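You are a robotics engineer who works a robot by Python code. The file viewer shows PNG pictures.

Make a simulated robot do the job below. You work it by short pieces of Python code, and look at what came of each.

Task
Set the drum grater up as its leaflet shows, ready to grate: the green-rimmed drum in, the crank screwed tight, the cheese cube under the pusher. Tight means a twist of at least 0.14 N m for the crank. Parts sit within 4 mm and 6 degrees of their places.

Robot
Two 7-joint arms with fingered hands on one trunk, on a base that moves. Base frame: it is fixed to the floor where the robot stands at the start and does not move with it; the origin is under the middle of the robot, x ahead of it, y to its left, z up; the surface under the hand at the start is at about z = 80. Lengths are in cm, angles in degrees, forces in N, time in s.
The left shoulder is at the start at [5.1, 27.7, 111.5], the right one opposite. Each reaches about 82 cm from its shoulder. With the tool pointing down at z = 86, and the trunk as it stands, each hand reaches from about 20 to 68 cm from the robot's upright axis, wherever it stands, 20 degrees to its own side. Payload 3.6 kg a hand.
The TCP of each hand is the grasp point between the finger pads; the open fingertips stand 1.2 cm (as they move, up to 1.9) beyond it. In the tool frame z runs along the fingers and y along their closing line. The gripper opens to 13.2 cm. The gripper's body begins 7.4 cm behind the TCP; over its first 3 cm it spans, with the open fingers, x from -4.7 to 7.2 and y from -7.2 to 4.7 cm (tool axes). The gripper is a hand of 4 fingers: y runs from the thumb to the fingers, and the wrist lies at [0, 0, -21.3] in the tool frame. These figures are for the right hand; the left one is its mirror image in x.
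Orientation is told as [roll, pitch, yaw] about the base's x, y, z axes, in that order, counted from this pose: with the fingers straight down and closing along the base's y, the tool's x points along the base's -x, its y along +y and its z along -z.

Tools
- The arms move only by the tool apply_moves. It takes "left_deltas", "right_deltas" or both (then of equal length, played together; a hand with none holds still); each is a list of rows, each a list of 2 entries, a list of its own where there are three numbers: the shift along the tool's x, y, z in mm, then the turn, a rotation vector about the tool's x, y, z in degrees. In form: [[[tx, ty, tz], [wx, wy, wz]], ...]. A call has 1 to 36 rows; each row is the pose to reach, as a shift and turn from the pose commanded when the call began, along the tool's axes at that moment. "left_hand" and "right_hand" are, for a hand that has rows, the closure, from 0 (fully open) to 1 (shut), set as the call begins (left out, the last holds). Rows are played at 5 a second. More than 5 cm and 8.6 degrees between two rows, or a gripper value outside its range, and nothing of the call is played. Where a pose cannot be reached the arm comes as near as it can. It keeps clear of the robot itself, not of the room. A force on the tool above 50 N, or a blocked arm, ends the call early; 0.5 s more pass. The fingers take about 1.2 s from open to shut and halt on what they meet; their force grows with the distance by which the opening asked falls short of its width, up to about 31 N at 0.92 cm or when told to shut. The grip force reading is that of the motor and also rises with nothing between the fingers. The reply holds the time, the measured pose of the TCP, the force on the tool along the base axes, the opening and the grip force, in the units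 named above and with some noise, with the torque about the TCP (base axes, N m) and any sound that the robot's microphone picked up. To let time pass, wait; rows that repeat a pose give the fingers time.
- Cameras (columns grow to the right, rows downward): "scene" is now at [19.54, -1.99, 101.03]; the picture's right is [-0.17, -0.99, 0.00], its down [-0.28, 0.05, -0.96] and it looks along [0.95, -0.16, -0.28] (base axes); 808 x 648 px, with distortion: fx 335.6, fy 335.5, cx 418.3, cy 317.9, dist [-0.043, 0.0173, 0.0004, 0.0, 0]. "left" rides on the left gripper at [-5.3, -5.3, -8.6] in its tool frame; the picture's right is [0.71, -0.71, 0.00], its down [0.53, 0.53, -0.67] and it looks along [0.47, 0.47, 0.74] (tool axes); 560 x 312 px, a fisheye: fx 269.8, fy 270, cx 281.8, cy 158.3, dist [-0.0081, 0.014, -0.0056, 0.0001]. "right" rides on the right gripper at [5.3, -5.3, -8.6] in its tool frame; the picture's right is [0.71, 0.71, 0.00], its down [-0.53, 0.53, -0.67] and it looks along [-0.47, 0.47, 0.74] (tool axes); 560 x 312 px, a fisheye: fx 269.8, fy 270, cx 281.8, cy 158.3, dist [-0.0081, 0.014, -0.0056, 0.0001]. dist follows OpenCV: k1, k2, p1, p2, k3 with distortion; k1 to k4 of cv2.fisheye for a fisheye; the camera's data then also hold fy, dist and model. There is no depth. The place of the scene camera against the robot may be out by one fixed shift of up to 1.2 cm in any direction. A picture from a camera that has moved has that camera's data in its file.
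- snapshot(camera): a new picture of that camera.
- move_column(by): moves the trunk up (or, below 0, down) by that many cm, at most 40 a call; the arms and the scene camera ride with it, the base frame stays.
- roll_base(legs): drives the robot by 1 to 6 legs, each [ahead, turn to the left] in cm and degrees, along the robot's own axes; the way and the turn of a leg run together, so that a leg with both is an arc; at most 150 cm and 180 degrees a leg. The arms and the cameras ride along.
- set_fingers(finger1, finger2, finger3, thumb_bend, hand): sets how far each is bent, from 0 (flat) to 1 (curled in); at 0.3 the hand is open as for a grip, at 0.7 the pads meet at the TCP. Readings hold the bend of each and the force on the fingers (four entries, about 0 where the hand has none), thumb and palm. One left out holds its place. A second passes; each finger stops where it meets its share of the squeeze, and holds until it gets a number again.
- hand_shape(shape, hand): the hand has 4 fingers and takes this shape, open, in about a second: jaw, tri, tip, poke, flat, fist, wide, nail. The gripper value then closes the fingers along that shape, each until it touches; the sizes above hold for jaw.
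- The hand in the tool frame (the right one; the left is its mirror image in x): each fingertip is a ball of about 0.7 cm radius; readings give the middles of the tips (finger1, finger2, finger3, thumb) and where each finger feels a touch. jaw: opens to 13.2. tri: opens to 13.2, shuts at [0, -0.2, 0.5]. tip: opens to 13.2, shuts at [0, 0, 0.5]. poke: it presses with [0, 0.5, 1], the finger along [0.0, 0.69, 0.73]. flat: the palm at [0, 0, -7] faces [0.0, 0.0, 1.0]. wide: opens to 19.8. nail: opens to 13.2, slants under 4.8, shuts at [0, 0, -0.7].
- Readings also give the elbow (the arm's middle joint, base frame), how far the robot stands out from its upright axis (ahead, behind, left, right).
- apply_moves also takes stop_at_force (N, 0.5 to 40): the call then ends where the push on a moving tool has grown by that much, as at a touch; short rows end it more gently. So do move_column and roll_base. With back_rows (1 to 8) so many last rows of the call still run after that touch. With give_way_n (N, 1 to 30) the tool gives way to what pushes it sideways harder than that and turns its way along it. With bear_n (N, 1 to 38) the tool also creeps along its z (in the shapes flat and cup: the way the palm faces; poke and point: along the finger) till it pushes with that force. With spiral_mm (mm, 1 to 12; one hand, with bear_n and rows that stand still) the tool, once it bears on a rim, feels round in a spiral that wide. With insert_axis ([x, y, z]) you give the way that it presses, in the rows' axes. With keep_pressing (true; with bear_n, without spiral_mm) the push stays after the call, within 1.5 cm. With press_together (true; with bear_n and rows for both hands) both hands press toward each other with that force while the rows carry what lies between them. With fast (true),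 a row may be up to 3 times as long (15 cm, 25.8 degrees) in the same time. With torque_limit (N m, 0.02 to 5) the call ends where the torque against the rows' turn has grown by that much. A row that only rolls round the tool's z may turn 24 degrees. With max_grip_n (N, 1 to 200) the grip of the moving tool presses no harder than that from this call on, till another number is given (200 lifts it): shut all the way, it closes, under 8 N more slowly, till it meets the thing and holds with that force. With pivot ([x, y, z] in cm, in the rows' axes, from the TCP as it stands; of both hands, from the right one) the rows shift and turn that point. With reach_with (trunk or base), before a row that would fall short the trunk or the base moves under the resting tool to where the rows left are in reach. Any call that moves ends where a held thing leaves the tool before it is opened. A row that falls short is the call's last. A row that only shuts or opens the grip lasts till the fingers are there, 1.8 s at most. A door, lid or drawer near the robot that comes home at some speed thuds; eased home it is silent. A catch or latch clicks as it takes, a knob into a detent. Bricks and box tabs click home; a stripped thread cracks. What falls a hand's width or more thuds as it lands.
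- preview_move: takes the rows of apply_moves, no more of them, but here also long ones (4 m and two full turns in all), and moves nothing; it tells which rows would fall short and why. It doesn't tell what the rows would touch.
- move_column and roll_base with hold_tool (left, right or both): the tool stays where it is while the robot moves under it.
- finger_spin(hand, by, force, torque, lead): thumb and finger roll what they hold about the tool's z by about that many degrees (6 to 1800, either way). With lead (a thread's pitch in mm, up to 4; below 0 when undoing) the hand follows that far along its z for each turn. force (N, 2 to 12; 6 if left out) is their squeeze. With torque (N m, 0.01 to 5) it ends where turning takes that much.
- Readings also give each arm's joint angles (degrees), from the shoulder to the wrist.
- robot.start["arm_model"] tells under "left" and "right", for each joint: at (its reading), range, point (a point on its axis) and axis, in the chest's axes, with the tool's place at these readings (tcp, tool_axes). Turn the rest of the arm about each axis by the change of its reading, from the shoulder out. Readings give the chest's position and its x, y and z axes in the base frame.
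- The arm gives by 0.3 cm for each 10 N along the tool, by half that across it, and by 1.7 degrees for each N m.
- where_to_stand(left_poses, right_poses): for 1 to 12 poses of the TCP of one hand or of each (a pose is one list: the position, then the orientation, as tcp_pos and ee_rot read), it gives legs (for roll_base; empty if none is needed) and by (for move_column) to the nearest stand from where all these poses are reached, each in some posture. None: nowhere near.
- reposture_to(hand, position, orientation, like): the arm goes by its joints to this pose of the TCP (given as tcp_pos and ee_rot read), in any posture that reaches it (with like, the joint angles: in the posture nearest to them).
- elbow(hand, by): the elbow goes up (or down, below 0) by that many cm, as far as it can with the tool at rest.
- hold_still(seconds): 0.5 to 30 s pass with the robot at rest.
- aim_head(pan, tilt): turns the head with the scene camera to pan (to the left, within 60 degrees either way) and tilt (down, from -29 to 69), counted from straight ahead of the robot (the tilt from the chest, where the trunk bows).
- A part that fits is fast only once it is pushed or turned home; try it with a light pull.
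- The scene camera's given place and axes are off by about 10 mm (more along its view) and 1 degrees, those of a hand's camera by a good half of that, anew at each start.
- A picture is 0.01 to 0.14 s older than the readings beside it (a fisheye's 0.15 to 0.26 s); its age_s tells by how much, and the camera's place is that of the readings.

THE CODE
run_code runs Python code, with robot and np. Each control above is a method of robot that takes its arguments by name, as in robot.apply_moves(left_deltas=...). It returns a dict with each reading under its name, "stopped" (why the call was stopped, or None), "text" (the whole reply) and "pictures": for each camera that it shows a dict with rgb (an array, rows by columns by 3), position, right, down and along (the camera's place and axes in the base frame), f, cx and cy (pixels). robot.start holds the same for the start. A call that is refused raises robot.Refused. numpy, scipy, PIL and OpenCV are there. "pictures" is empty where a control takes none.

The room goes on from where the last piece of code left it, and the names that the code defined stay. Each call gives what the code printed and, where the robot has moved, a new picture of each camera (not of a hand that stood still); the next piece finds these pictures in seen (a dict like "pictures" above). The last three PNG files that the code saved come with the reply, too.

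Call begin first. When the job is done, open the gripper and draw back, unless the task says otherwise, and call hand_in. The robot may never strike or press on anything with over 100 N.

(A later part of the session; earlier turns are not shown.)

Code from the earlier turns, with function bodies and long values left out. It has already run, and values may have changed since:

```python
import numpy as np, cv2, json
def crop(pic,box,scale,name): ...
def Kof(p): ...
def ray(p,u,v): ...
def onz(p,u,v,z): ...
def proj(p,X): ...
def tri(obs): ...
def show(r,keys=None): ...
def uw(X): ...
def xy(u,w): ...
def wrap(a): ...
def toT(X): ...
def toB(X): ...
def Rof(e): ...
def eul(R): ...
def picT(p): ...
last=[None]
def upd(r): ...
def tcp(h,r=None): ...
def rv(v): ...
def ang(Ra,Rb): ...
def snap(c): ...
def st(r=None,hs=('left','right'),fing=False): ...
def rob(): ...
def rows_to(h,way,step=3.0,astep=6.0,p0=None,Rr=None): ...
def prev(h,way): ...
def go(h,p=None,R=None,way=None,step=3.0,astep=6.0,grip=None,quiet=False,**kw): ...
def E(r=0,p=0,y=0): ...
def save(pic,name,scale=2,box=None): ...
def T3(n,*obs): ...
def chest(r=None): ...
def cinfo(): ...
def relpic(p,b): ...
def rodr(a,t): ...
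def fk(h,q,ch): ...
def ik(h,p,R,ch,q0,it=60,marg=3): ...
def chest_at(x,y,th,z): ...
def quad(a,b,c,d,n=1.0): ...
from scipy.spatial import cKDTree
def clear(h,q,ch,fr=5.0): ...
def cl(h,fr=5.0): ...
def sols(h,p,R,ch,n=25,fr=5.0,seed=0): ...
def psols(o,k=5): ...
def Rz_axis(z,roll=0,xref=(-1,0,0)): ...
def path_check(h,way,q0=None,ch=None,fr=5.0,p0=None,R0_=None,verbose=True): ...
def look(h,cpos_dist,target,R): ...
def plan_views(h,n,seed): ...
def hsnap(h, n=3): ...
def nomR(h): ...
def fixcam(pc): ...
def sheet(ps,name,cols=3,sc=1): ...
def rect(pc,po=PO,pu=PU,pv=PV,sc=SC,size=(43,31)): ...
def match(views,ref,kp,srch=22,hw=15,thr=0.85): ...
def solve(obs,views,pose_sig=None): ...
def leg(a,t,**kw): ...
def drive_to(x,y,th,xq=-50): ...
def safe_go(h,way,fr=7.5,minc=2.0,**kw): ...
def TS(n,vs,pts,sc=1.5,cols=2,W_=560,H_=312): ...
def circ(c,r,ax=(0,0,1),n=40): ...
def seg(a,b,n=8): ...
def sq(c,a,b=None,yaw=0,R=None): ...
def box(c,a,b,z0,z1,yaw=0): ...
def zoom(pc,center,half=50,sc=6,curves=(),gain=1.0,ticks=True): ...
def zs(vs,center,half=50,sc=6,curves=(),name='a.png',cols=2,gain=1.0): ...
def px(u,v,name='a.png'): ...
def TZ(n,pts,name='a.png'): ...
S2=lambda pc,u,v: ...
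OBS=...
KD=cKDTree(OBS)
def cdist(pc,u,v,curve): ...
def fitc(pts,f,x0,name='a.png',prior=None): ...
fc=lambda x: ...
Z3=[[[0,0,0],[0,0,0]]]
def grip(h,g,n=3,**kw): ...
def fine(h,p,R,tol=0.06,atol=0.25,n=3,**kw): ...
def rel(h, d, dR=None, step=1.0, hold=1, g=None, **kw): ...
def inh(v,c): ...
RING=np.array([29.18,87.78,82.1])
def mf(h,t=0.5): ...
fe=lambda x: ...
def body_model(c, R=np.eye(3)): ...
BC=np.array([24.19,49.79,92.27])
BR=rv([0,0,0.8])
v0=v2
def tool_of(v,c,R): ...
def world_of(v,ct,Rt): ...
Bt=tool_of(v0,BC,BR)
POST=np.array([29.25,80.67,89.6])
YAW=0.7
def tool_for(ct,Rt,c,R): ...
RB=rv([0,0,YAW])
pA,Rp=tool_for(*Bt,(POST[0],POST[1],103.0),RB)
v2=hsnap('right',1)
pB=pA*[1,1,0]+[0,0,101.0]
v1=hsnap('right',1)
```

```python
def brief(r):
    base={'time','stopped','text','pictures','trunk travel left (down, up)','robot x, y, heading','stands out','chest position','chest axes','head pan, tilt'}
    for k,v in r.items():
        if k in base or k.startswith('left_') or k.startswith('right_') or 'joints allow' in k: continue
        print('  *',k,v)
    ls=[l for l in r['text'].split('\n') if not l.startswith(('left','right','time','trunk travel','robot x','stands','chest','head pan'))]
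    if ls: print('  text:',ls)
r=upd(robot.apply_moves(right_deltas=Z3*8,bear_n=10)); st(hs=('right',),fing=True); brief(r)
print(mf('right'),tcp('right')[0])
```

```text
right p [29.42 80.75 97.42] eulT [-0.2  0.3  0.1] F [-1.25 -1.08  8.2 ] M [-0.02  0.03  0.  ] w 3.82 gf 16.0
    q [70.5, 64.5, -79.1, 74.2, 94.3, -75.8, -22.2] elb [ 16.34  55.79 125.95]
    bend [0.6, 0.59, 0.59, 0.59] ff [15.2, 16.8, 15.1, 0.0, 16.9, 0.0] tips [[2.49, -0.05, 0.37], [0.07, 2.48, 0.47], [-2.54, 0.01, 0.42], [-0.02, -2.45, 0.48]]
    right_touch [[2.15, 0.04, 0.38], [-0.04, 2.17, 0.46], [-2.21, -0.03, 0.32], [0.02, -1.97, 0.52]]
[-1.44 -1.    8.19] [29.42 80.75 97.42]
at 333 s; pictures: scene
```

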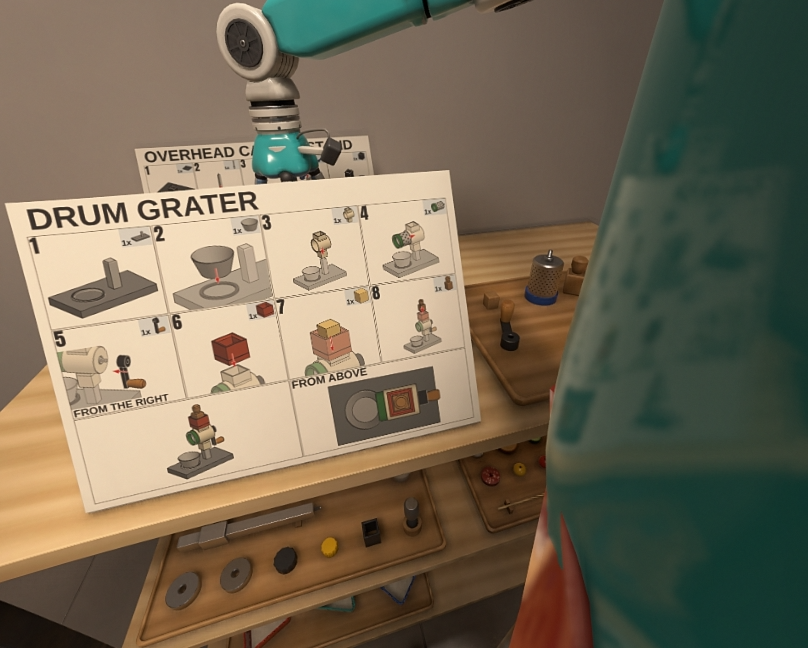

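```python
rel('right',(0,0,0.25),step=0.2); print(mf('right'))
grip('right',0.35,n=5); v0=hsnap('right',1)
rel('right',(0,0,5),step=1)
grip('right',0.0)
yv=[v0]
tg=(29.3,80.7,93)
for R,d in [(E(0,20,10),23),(E(10,0,45),24),(E(10,-15,80),23)]:
    p=look('right',d,tg,R); print(p)
    try:
        safe_go('right',[((p[0],p[1],103),R),(p,R)],fr=7.5,minc=2.5,quiet=True); yv.append(hsnap('right',2)); print(tcp('right')[0],cl('right',7.5))
    except RuntimeError as ex: print(p,ex)
BC2=np.array([29.35,80.7,98.05]); 
zs(yv,lambda v:(29.3,80.7,94),90,3.7,curves=[body_model(BC2,RB),box(POST,2.1,2.1,81.8,89.6,YAW)],gain=1.2)
```

```text
[-1.14  0.39  3.47]
[ 27.95  74.83 102.91]
[ 28.04  74.77 102.85] {'up': 15.4, 'fore': 15.2, 'hand': 10.8, 'cam': 9.8, 'fing': 3.7}
[ 30.34  71.08 101.07]
[ 30.13  71.   101.04] {'up': 19.5, 'fore': 15.4, 'hand': 10.8, 'cam': 12.7, 'fing': 8.2}
[34.86 72.28 98.71]
[34.88 72.47 98.84] {'up': 15.8, 'fore': 13.8, 'hand': 11.6, 'cam': 8.6, 'fing': 4.9}
at 350 s; pictures: scene, right, a.png
```

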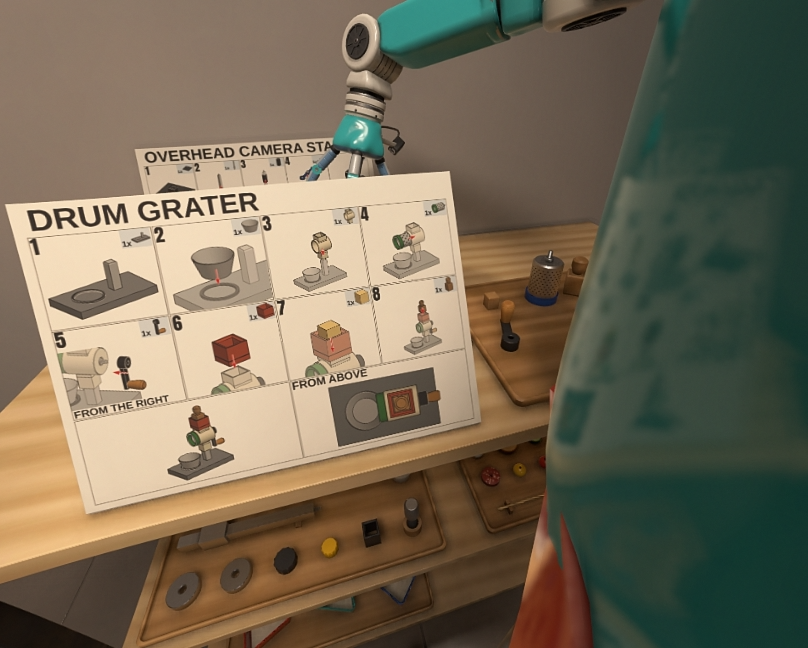

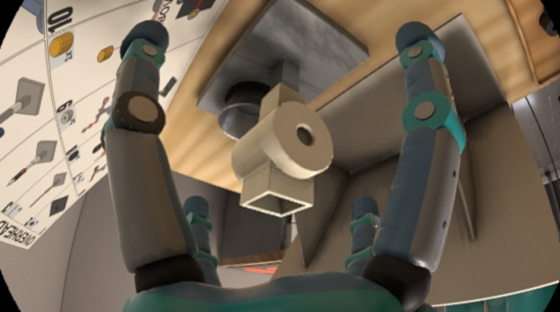

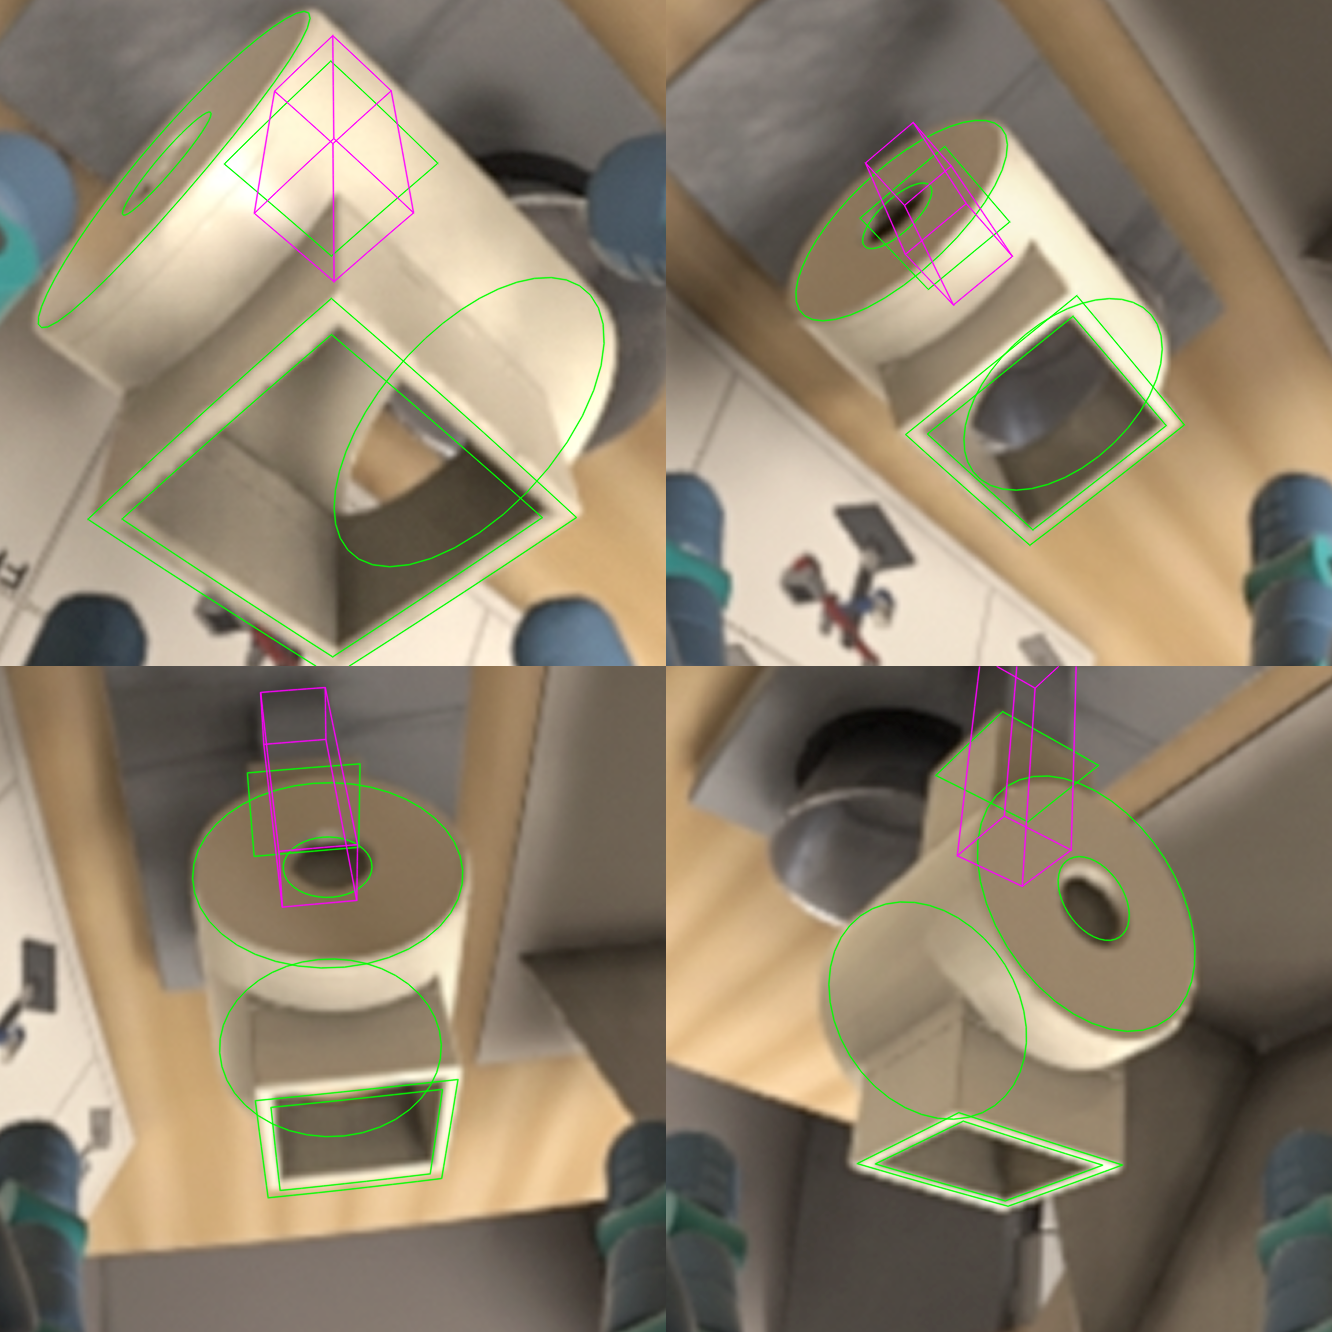

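```python
BC2=np.array([29.32,80.68,98.0])
safe_go('right',[((33,68,104),E(0,0,45)),((26,45,104),E(0,0,20))],quiet=True)
def views(h,tg,lst,zsafe,fr=7.5,minc=2.5):
    out=[]
    for R,d in lst:
        p=look(h,d,tg,R)
        try:
            a=tcp(h)[0]
            safe_go(h,[((a[0],a[1],max(a[2],zsafe)),None),((p[0],p[1],max(p[2],zsafe)),R),(p,R)],fr=fr,minc=minc,quiet=True,step=4,astep=8); out.append(hsnap(h,2)); print(tcp(h)[0],cl(h,fr))
        except RuntimeError as ex: print(p,ex)
    return out
for R,d in [(E(0,0,0),24),(E(0,-10,-45),24),(E(0,0,45),24),(E(0,25,10),22)]: print(look('right',d,(23.4,21.2,86),R))
dv_=views('right',(23.4,21.2,86),[(E(0,20,10),23),(E(5,0,45),25),(E(0,-8,-20),25),(E(0,-8,-70),25)],98)
zs(dv_,(23.4,21.2,85.5),65,5,gain=1.2)
```

```text
[17.33 15.18 95.25]
[13.78 22.3  94.06]
[23.37 12.65 95.25]
[22.94 15.97 95.2 ]
[22.12 15.15 96.09] {'up': 24.8, 'fore': 27.9, 'hand': 20.0, 'cam': 23.6, 'fing': 12.2}
[23.96 11.39 95.39] unsafe 0.89 {'up': 25.4, 'fore': 27.7, 'hand': 19.8, 'cam': 21.3, 'fing': 13.6}
[13.89 17.78 94.86] {'up': 31.1, 'fore': 31.2, 'hand': 19.4, 'cam': 20.4, 'fing': 12.6}
[14.67 26.54 95.08] {'up': 31.4, 'fore': 28.9, 'hand': 19.5, 'cam': 20.5, 'fing': 12.7}
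at 364 s; pictures: scene, right, a.png
```

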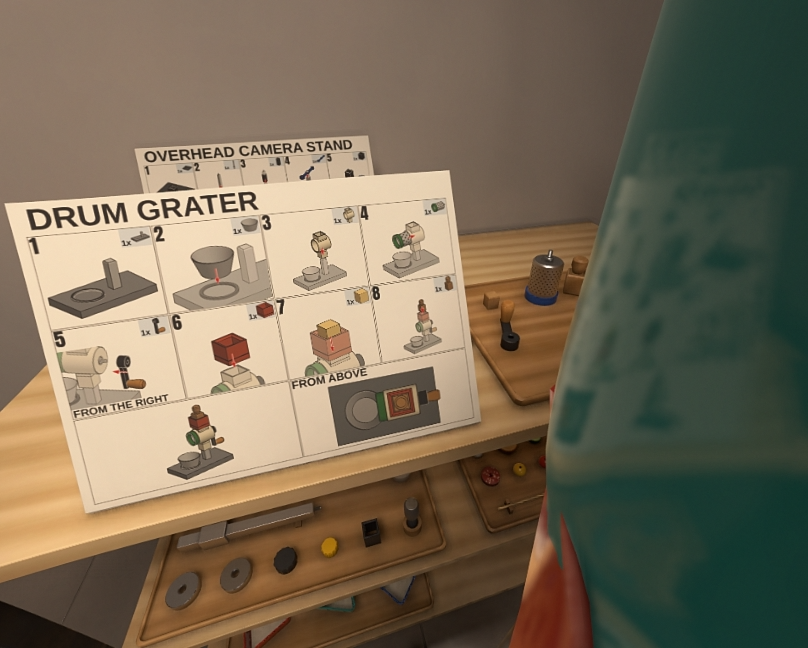

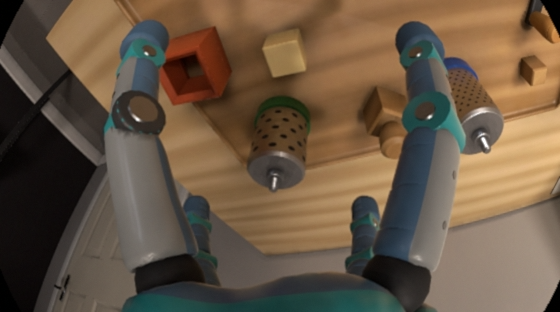

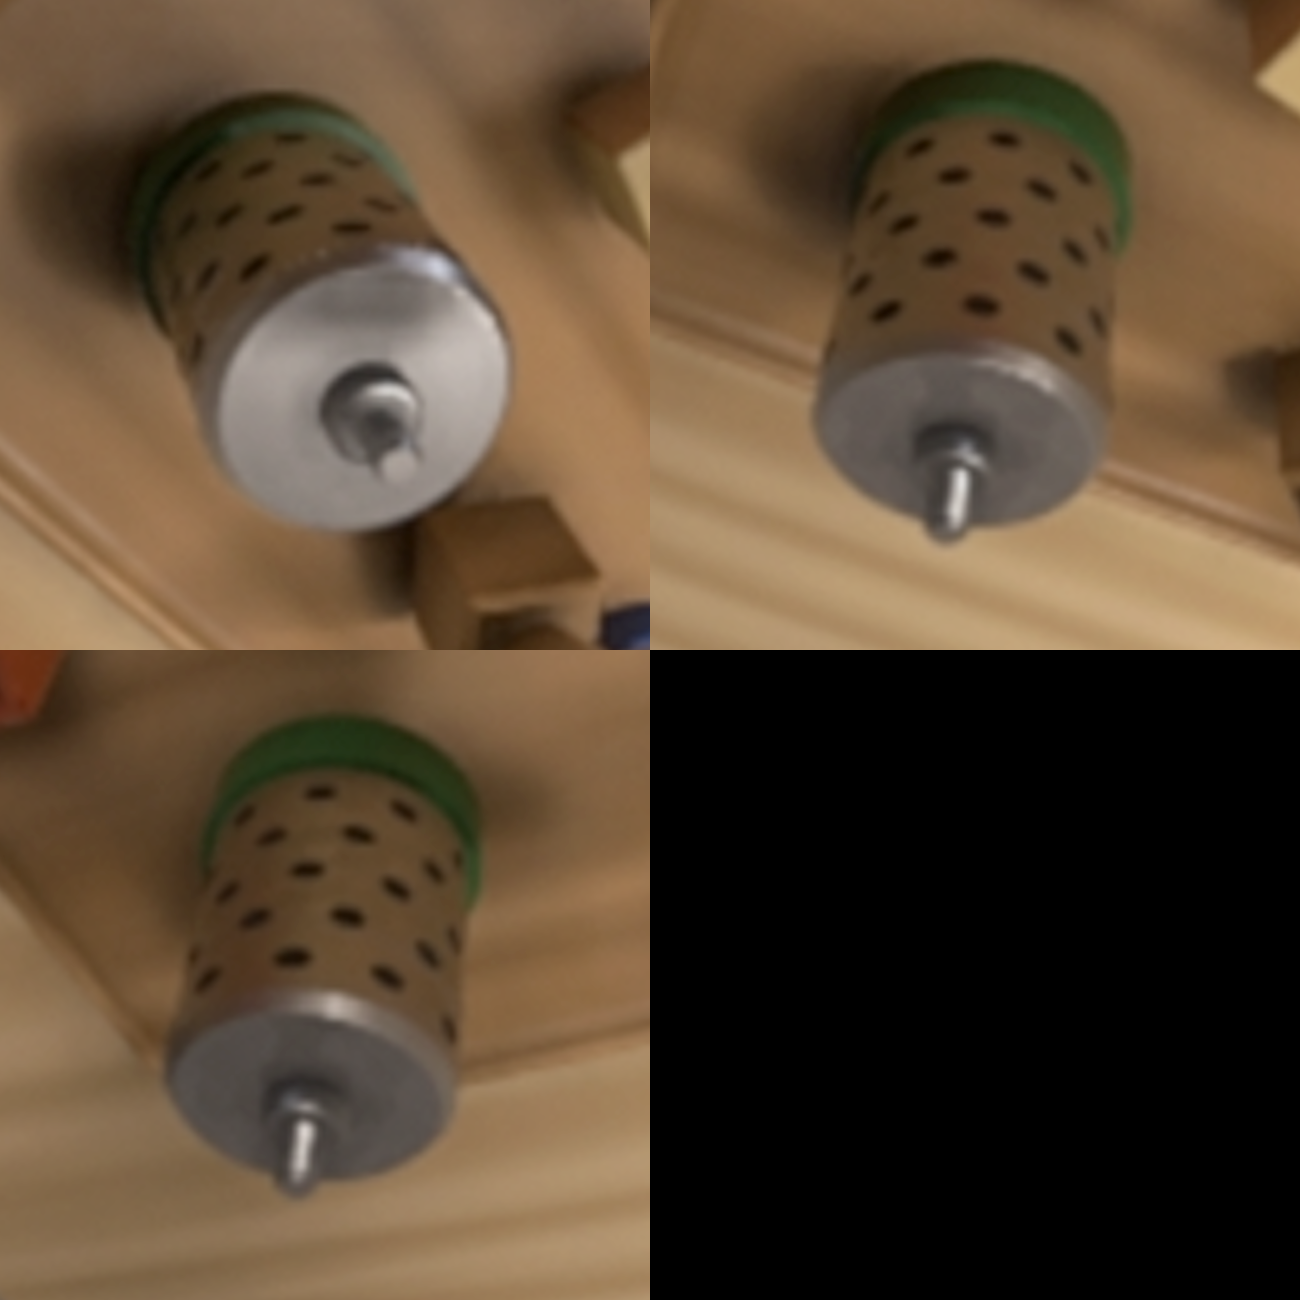

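```python
tip=TZ('tip',[(398,466),(946,532),(297,1183)])
top=fitc([(215,430),(345,534),(513,370),(260,510),(470,475),(813,420),(960,527),(1108,440),(860,495),(1060,505),(167,1075),(320,1180),(457,1095),(215,1150),(410,1158)],fc,[23.4,21.2,88.2,2.5])
rb=fitc([(128,225),(280,92),(180,130),(370,135),(990,60),(1131,170),(890,110),(1085,95),(340,714),(481,830),(235,765),(435,748)],fc,[23.4,21.2,80.7,2.8],prior=[.2,.2,.3,1])
def drum_model(c,R=np.eye(3)):
    # c: centre of the rim's outer face; z toward the spindle
    L=[circ((0,0,0),2.8),circ((0,0,1.5),2.8),circ((0,0,1.5),2.5),circ((0,0,7.4),2.5),circ((0,0,7.6),0.7),circ((0,0,8.2),0.7),circ((0,0,9.7),0.4)]
    return [np.array(c)+l@R.T for l in L]
zs(dv_,(23.4,21.2,85.5),65,5,gain=1.2,curves=[drum_model([tip[0],tip[1],80.7])],name='b.png')
kv=views('right',(15.5,50.8,82.5),[(E(0,15,0),20),(E(0,0,45),21),(E(0,-5,-45),21),(E(-15,-10,-20),20)],98,minc=2)
zs(kv,(15.5,50.8,82.5),70,4.7,gain=1.5,name='c.png')
```

```text
tip [23.47 21.17 90.3 ] [0.02, 0.01, 0.01]
fit [23.42 21.17 88.36  2.62] rms px 0.55
fit [23.49 21.17 80.69  2.94] rms px 0.64
[13.03 46.59 89.75] {'up': 29.0, 'fore': 10.8, 'hand': 10.4, 'cam': 17.1, 'fing': 6.6}
[15.4  44.2  89.49] {'up': 29.8, 'fore': 12.9, 'hand': 12.7, 'cam': 15.8, 'fing': 8.2}
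[ 8.49 51.51 89.36] {'up': 29.0, 'fore': 8.4, 'hand': 5.5, 'cam': 10.8, 'fing': 4.3}
[ 9.67 50.4  88.8 ] unsafe 1.33 {'up': 26.5, 'fore': 5.2, 'hand': 4.0, 'cam': 11.8, 'fing': 1.7}
at 377 s; pictures: scene, right, b.png, c.png
```

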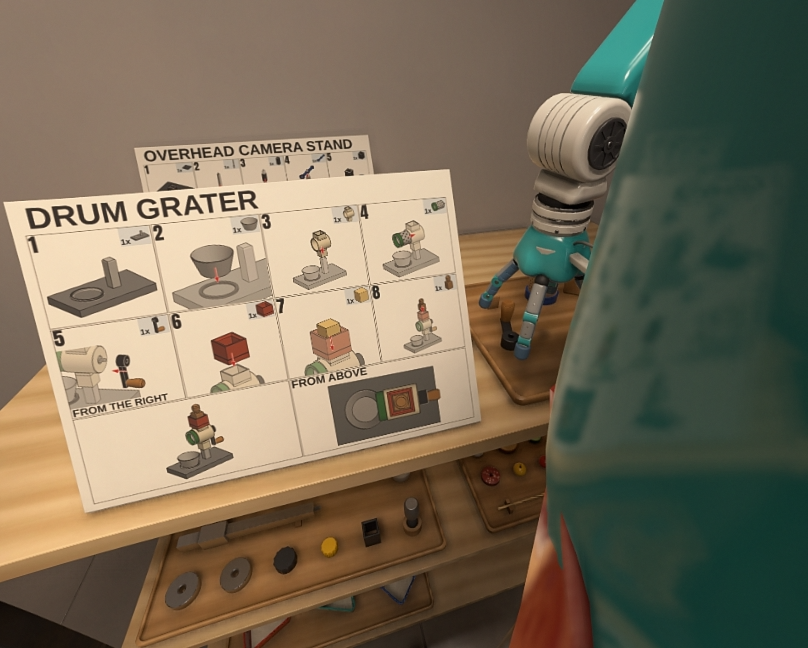

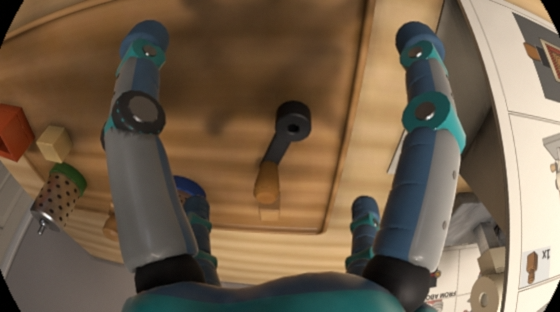

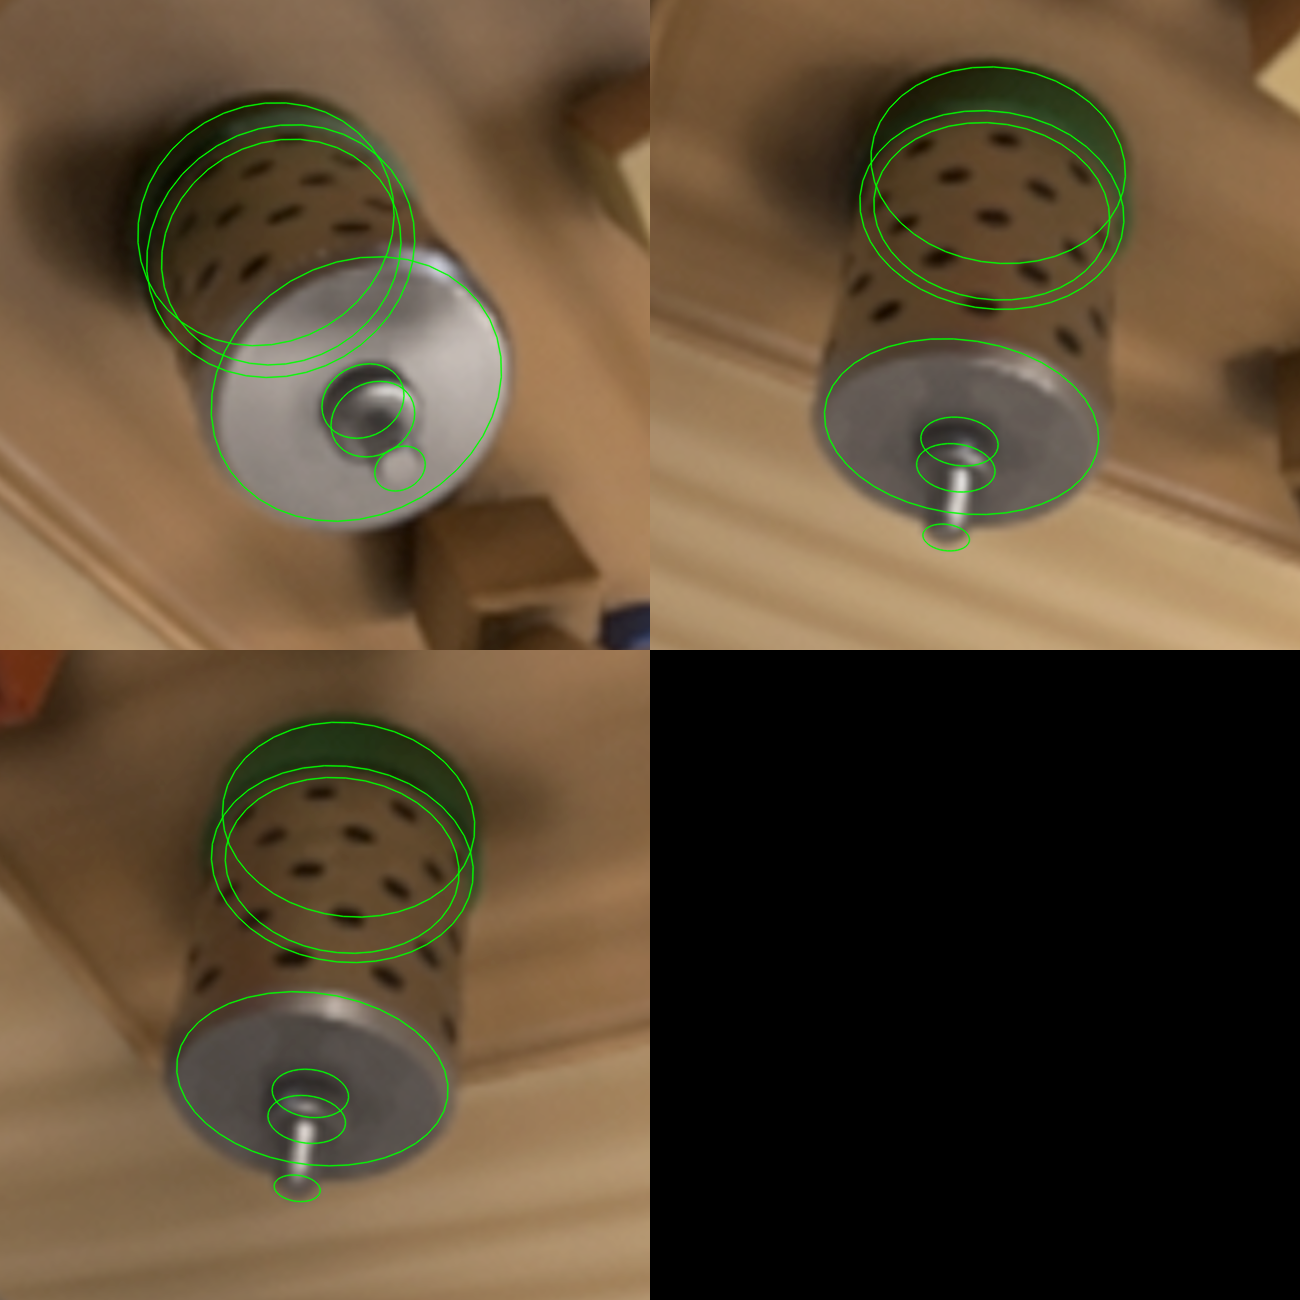

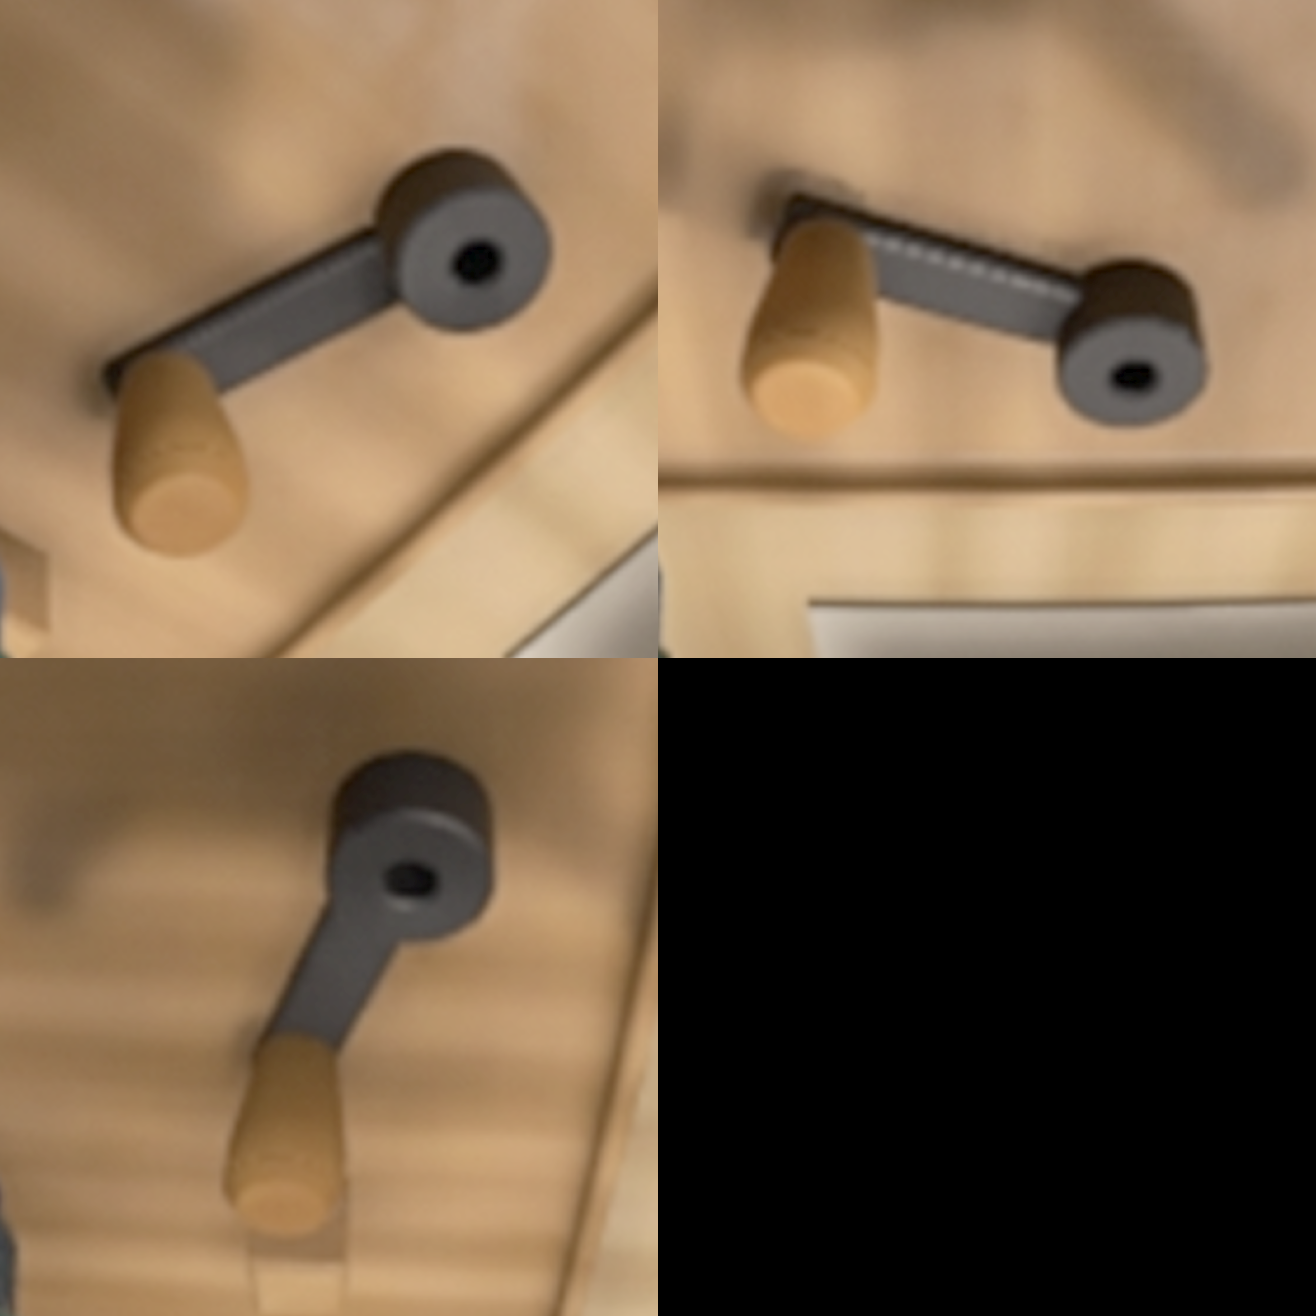

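```python
safe_go('right',[((9,49,100),E(0,0,-20))],quiet=True)
n='c.png'
hh=TZ('hole',[(477,262),(1133,375),(411,880)],n)
ht=TZ('handle top',[(183,512),(806,398),(283,1209)],n)
def axof(a,b): return np.array([np.sin(np.radians(a))*np.cos(np.radians(b)),np.sin(np.radians(a))*np.sin(np.radians(b)),np.cos(np.radians(a))])
fh=lambda x:circ(x[:3],x[3],axof(x[4],x[5]),120)
hf=fitc([(552,255),(465,334),(395,270),(480,189),(525,310),(425,205),(1057,375),(1130,428),(1207,370),(1135,317),(1185,410),(1075,410),(412,810),(495,875),(420,942),(328,880),(470,825),(350,830)],fh,[*hh,1.3,10,-20],n,prior=[1,1,1,1,10,10])
print(axof(hf[4],hf[5]))
TZ('arm tip corner',[(103,372),(793,195)],n)
ka=ht-hh; print(ka,np.linalg.norm(ka),np.degrees(np.arctan2(ka[1],ka[0])))
def crank_model(c,R):
    # c: centre of hub's outer face; x along the arm, z along the handle
    L=[circ((0,0,0),1.35),circ((0,0,0),0.42),circ((0,0,-1.6),1.35),sq((2.9,0,0),5.6,1.3),sq((2.9,0,-.5),5.6,1.3),circ((5,0,0),0.65),circ((5,0,2.7),0.95),circ((5,0,3.5),0.6)]
    return [np.array(c)+l@R.T for l in L]
KR=rv([0,0,np.degrees(np.arctan2(ka[1],ka[0]))])@rv([0,12,0]); print(KR.T@ka)
zs(kv,(15.5,50.8,82.5),70,4.7,gain=1.5,name='b.png',curves=[crank_model(hh,KR)])
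```

```text
hole [12.99 52.   82.39] [0.1, 0.13, 0.14]
handle top [18.42 49.94 85.07] [0.15, 0.13, 0.18]
fit [ 13.03  52.04  82.27   1.39   4.95 -18.7 ] rms px 1.2
[ 0.08 -0.03  1.  ]
arm tip corner [18.84 48.69 81.48] [0.07, 0.07]
[ 5.43 -2.06  2.68] 6.397082303814181 -20.779503015744854
[5.13 0.   3.83]
at 378 s; pictures: scene, right, b.png
```

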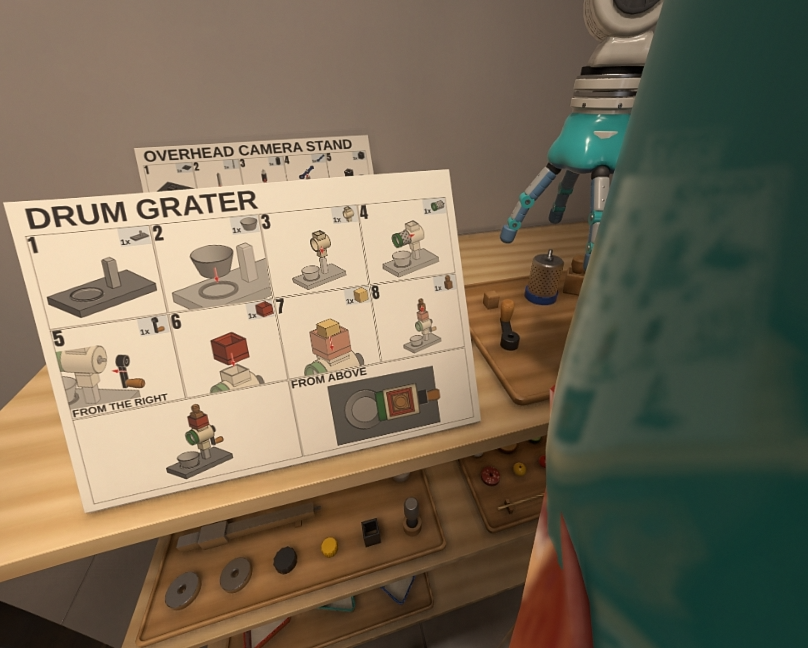

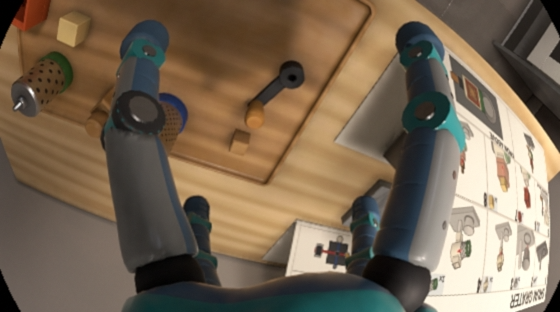

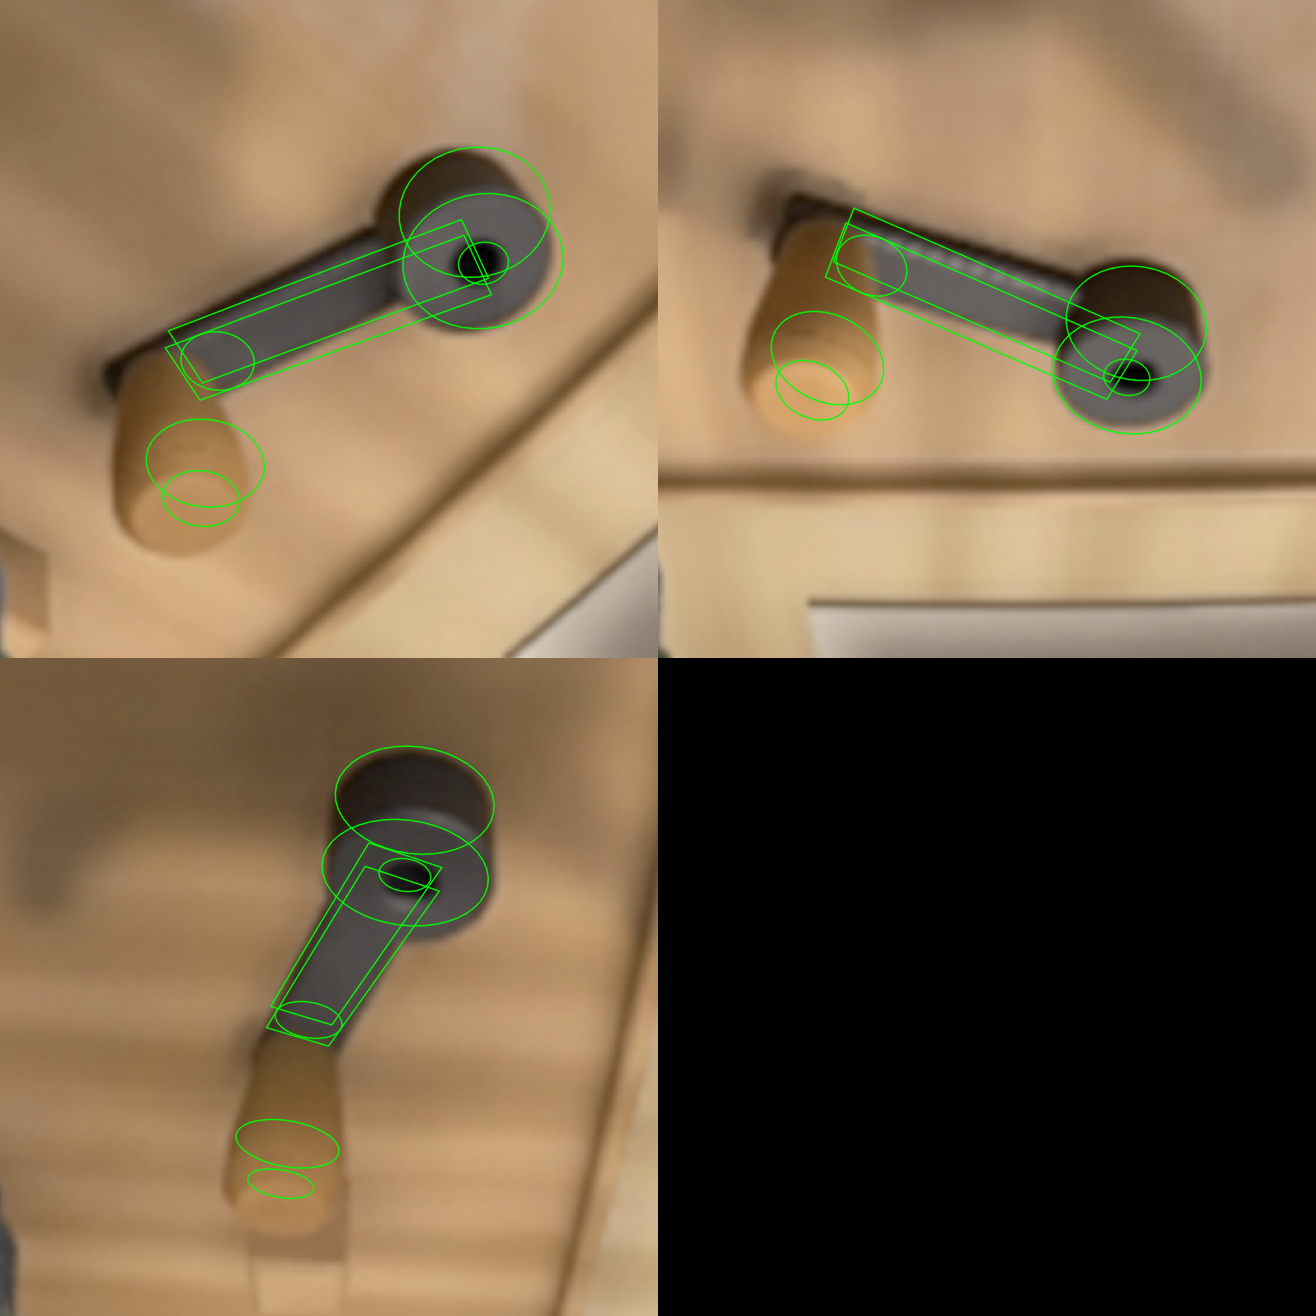

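```python
def cylp(c,r,z0,z1): return np.vstack([circ((c[0],c[1],z),r,n=16) for z in np.linspace(z0,z1,int(z1-z0)+2)]+[[[c[0],c[1],z1]]])
STAT=OBS.copy()
PARTS=dict(blue=np.vstack([cylp((24.4,39.4),2.9,80.6,88.3),cylp((24.4,39.4),.5,88,90.3)]),pusher=cylp((24.75,32),2.1,80.6,87.5),peg=cylp((24.2,49.8),1.4,80.6,83.3),
  hopper=cylp((12.9,16.9),3.5,80.6,85),cheese=cylp((15.7,25.1),2,80.6,83.3),crank=np.vstack([cylp((13,52),1.4,80.6,82.4),cylp((18.4,49.9),1,80.6,85.2)]),
  base=quad((23.3,73.1,81.8),(23.2,94.2,81.8),(35,94.2,81.8),(35.1,73.2,81.8)),bowl=cylp(RING,4,82,85.8),
  body=np.vstack([np.vstack([circ((29.32,y,92.85),3.15,(0,1,0),16) for y in np.linspace(77.2,83.9,7)]),cylp(POST,2.2,82,90),cylp(POST,2.9,95,98)]))
def setobs(excl=()):
    global KD
    KD=cKDTree(np.vstack([STAT]+[v for k,v in PARTS.items() if k not in excl]))
setobs()
def drum_model(c,R=np.eye(3)):
    L=[circ((0,0,0),2.94),circ((0,0,1.5),2.94),circ((0,0,1.5),2.62),circ((0,0,7.6),2.62),circ((0,0,8.2),0.7),circ((0,0,9.62),0.4)]
    return [np.array(c)+l@R.T for l in L]
DC=np.array([23.46,21.17,80.7]); R=E(0,0,0)
safe_go('right',[((15,32,100),R),((DC[0],DC[1],96),R)])
grip('right',0.35)
go('right',(DC[0],DC[1],90),R,step=1.5,quiet=True); fine('right',(DC[0],DC[1],90),R)
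go('right',(DC[0],DC[1],86.7),R,step=0.8,stop_at_force=4,quiet=True); fine('right',(DC[0],DC[1],86.7),R); st(hs=('right',)); print(cl('right',6.5))
v0=hsnap('right',1)
zs([v0],(280,130),130,3.5,curves=[drum_model(DC)])
```

```text
right p [23.66 20.96 95.82] eulT [ 0.4  0.2 -0.1] F [ 0.44  0.24 -0.3 ] M [0.   0.01 0.01] w 13.18 gf 0.1
    q [43.2, 114.0, -119.2, 68.2, 160.8, -46.8, -120.8] elb [  4.48  33.21 135.1 ]
right p [23.4  21.31 92.92] eulT [-0.2 -0.2 -0.1] F [ 0.59 -0.15 -0.1 ] M [ 0.02 -0.02 -0.01] w 8.54 gf 0.1
    q [41.5, 110.5, -121.1, 68.7, 164.8, -42.0, -122.5] elb [  5.63  33.62 133.44]
{'up': 29.0, 'fore': 23.2, 'hand': 12.3, 'cam': 14.2, 'fing': 4.5}
at 387 s; pictures: scene, right, a.png
```

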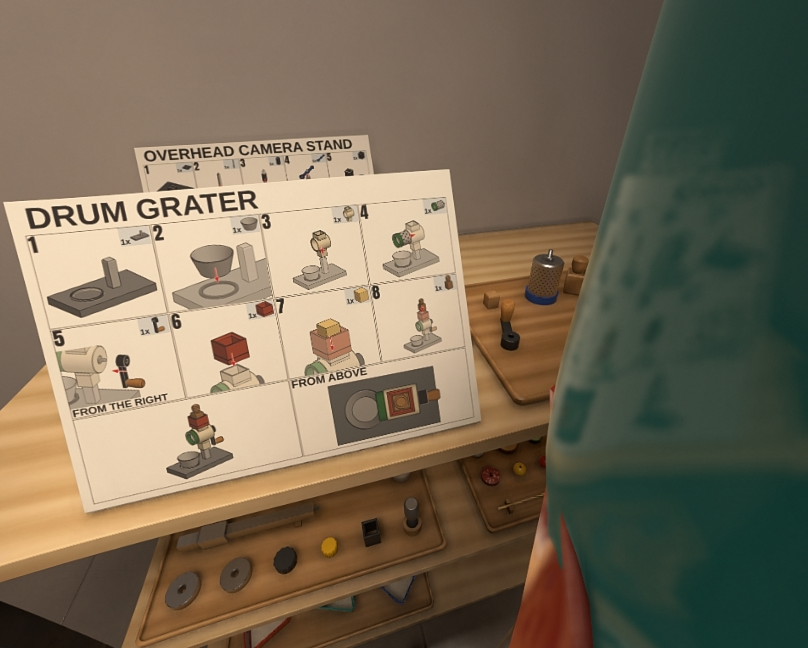

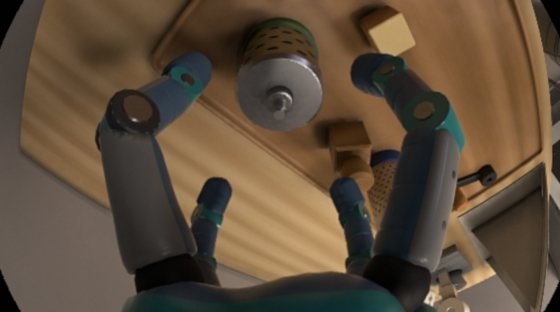

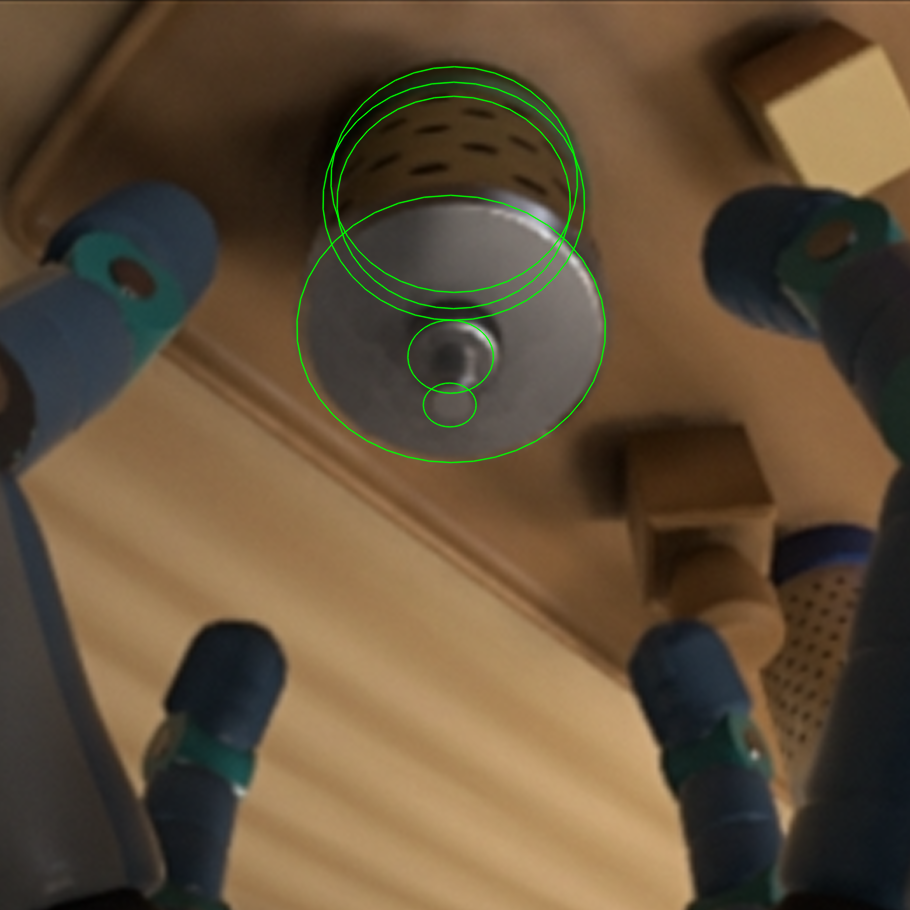

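```python
prev('right',[((DC[0],DC[1],86.7),R)]); cinfo()
r=go('right',(DC[0],DC[1],91),R,step=1); print(r['text'].split('\n')[0:2]); brief(r)
```

```text
right hand would fall short: row 1 (row 1: joint 5 at its end (1 is at the shoulder); short by 6.2 cm and 0.0 degrees; another posture of the arm reaches the last pose; with reach_with the robot looks for a place from which the rows are in reach)
right fingertips at the last pose, as now bent (base frame): [[58.8, -15.7, 86.2], [65.2, -18.2, 86.2], [62.8, -24.7, 86.2], [56.2, -22.3, 86.2]]
chest ahead 0.3 z 125.32 tilt 0.4 [-53.1, 14.5] [49.5, 26.1, 56.8, 85.3] tcpz 117.98 92.92
right p [23.4  21.31 92.91] eulT [-0.2 -0.2 -0.1] F [-0.32  0.25 -0.1 ] M [ 0.02 -0.01 -0.04] w 8.54 gf 0.0
    q [41.5, 110.5, -121.1, 68.7, 164.8, -42.0, -122.5] elb [  5.63  33.62 133.44]
['time: 387.1', 'left_tcp_pos: [131.85, 66.61, 117.98]']
  * right hand out of reach, approached as far as the arm can row 1 (row 1: joint 5 at its end (1 is at the shoulder); short by 1.0 cm and 0.0 degrees)
at 387 s; pictures: scene
```

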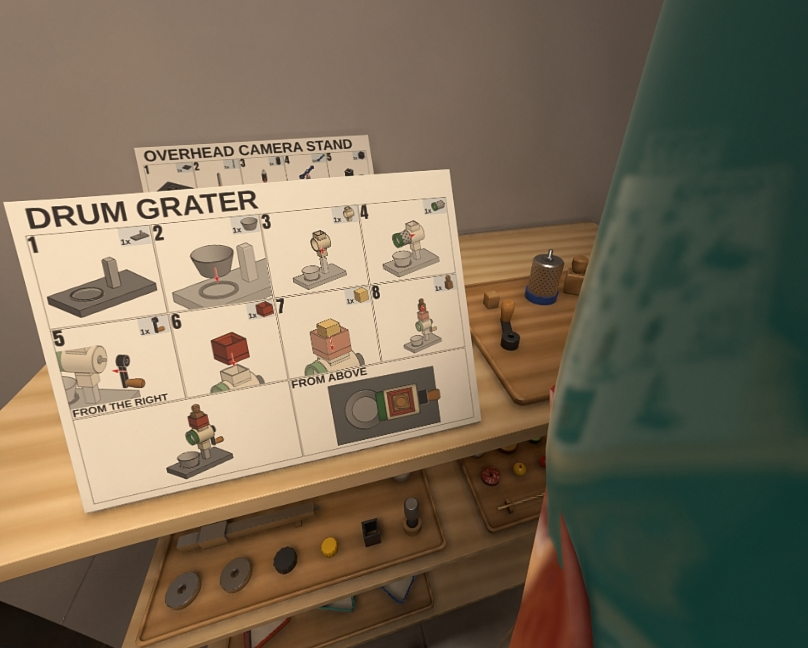

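```python
BASEK={'time','stopped','text','pictures','trunk travel left (down, up)','robot x, y, heading','stands out','chest position','chest axes','head pan, tilt'}
STD=('tcp_pos','ee_rot','ft_force','mean force','wrist_torque','grip_width','finger_force','shape','bend','finger forces','fingertips','touch','joint angles','elbow')
def extras(r): return {k:v for k,v in r.items() if k not in BASEK and 'joints allow' not in k and not any(k==h+'_'+q for h in('left','right') for q in STD)}
def upd(r):
    if 'left_tcp_pos' in r: last[0]=r
    for k,v in extras(r).items(): print('  * NOTE',k,':',v)
    return r
upd(robot.elbow(hand='right',by=-10)); st(hs=('right',))
go('right',(DC[0],DC[1],90),R,step=1.5,quiet=True); fine('right',(DC[0],DC[1],90),R)
go('right',(DC[0],DC[1],86.7),R,step=0.8,stop_at_force=4,quiet=True); fine('right',(DC[0],DC[1],86.7),R); st(hs=('right',)); print(cl('right',6.5))
v0=hsnap('right',1)
zs([v0],(280,130),130,3.5,curves=[drum_model(DC)])
```

```text
* NOTE right hand out of reach, approached as far as the arm can : row 1
right p [23.4  21.31 92.91] eulT [-0.2 -0.2 -0.1] F [0. 0. 0.] M [ 0.04 -0.01  0.  ] w 8.54 gf 0.1
    q [41.5, 110.5, -121.1, 68.7, 164.8, -42.0, -122.5] elb [  5.63  33.62 133.44]
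  * NOTE right hand out of reach, approached as far as the arm can : row 1 (row 1: joint 5 at its end (1 is at the shoulder); short by 1.5 cm and 0.0 degrees)
  * NOTE right hand out of reach, approached as far as the arm can : row 1 (row 1: joint 5 at its end (1 is at the shoulder); short by 1.5 cm and 0.0 degrees)
  * NOTE right hand out of reach, approached as far as the arm can : row 1 (row 1: joint 5 at its end (1 is at the shoulder); short by 1.5 cm and 0.0 degrees)
  * NOTE right hand out of reach, approached as far as the arm can : row 1 (row 1: joint 5 at its end (1 is at the shoulder); short by 1.4 cm and 0.0 degrees)
  * NOTE right hand out of reach, approached as far as the arm can : row 1 (row 1: joint 5 at its end (1 is at the shoulder); short by 0.8 cm and 0.0 degrees)
  * NOTE right hand out of reach, approached as far as the arm can : row 1 (row 1: joint 5 at its end (1 is at the shoulder); short by 1.3 cm and 0.0 degrees)
  * NOTE right hand out of reach, approached as far as the arm can : row 1 (row 1: joint 5 at its end (1 is at the shoulder); short by 1.2 cm and 0.0 degrees)
  * NOTE right hand out of reach, approached as far as the arm can : row 1 (row 1: joint 5 at its end (1 is at the shoulder); short by 1.3 cm and 0.0 degrees)
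right p [23.4  21.31 92.92] eulT [-0.2 -0.2 -0.1] F [0.03 0.31 0.4 ] M [ 0.   -0.02  0.  ] w 8.54 gf 0.2
    q [41.5, 110.5, -121.1, 68.7, 164.8, -42.0, -122.5] elb [  5.63  33.62 133.44]
{'up': 29.0, 'fore': 23.2, 'hand': 12.3, 'cam': 14.2, 'fing': 4.5}
at 391 s; pictures: scene, a.png
```

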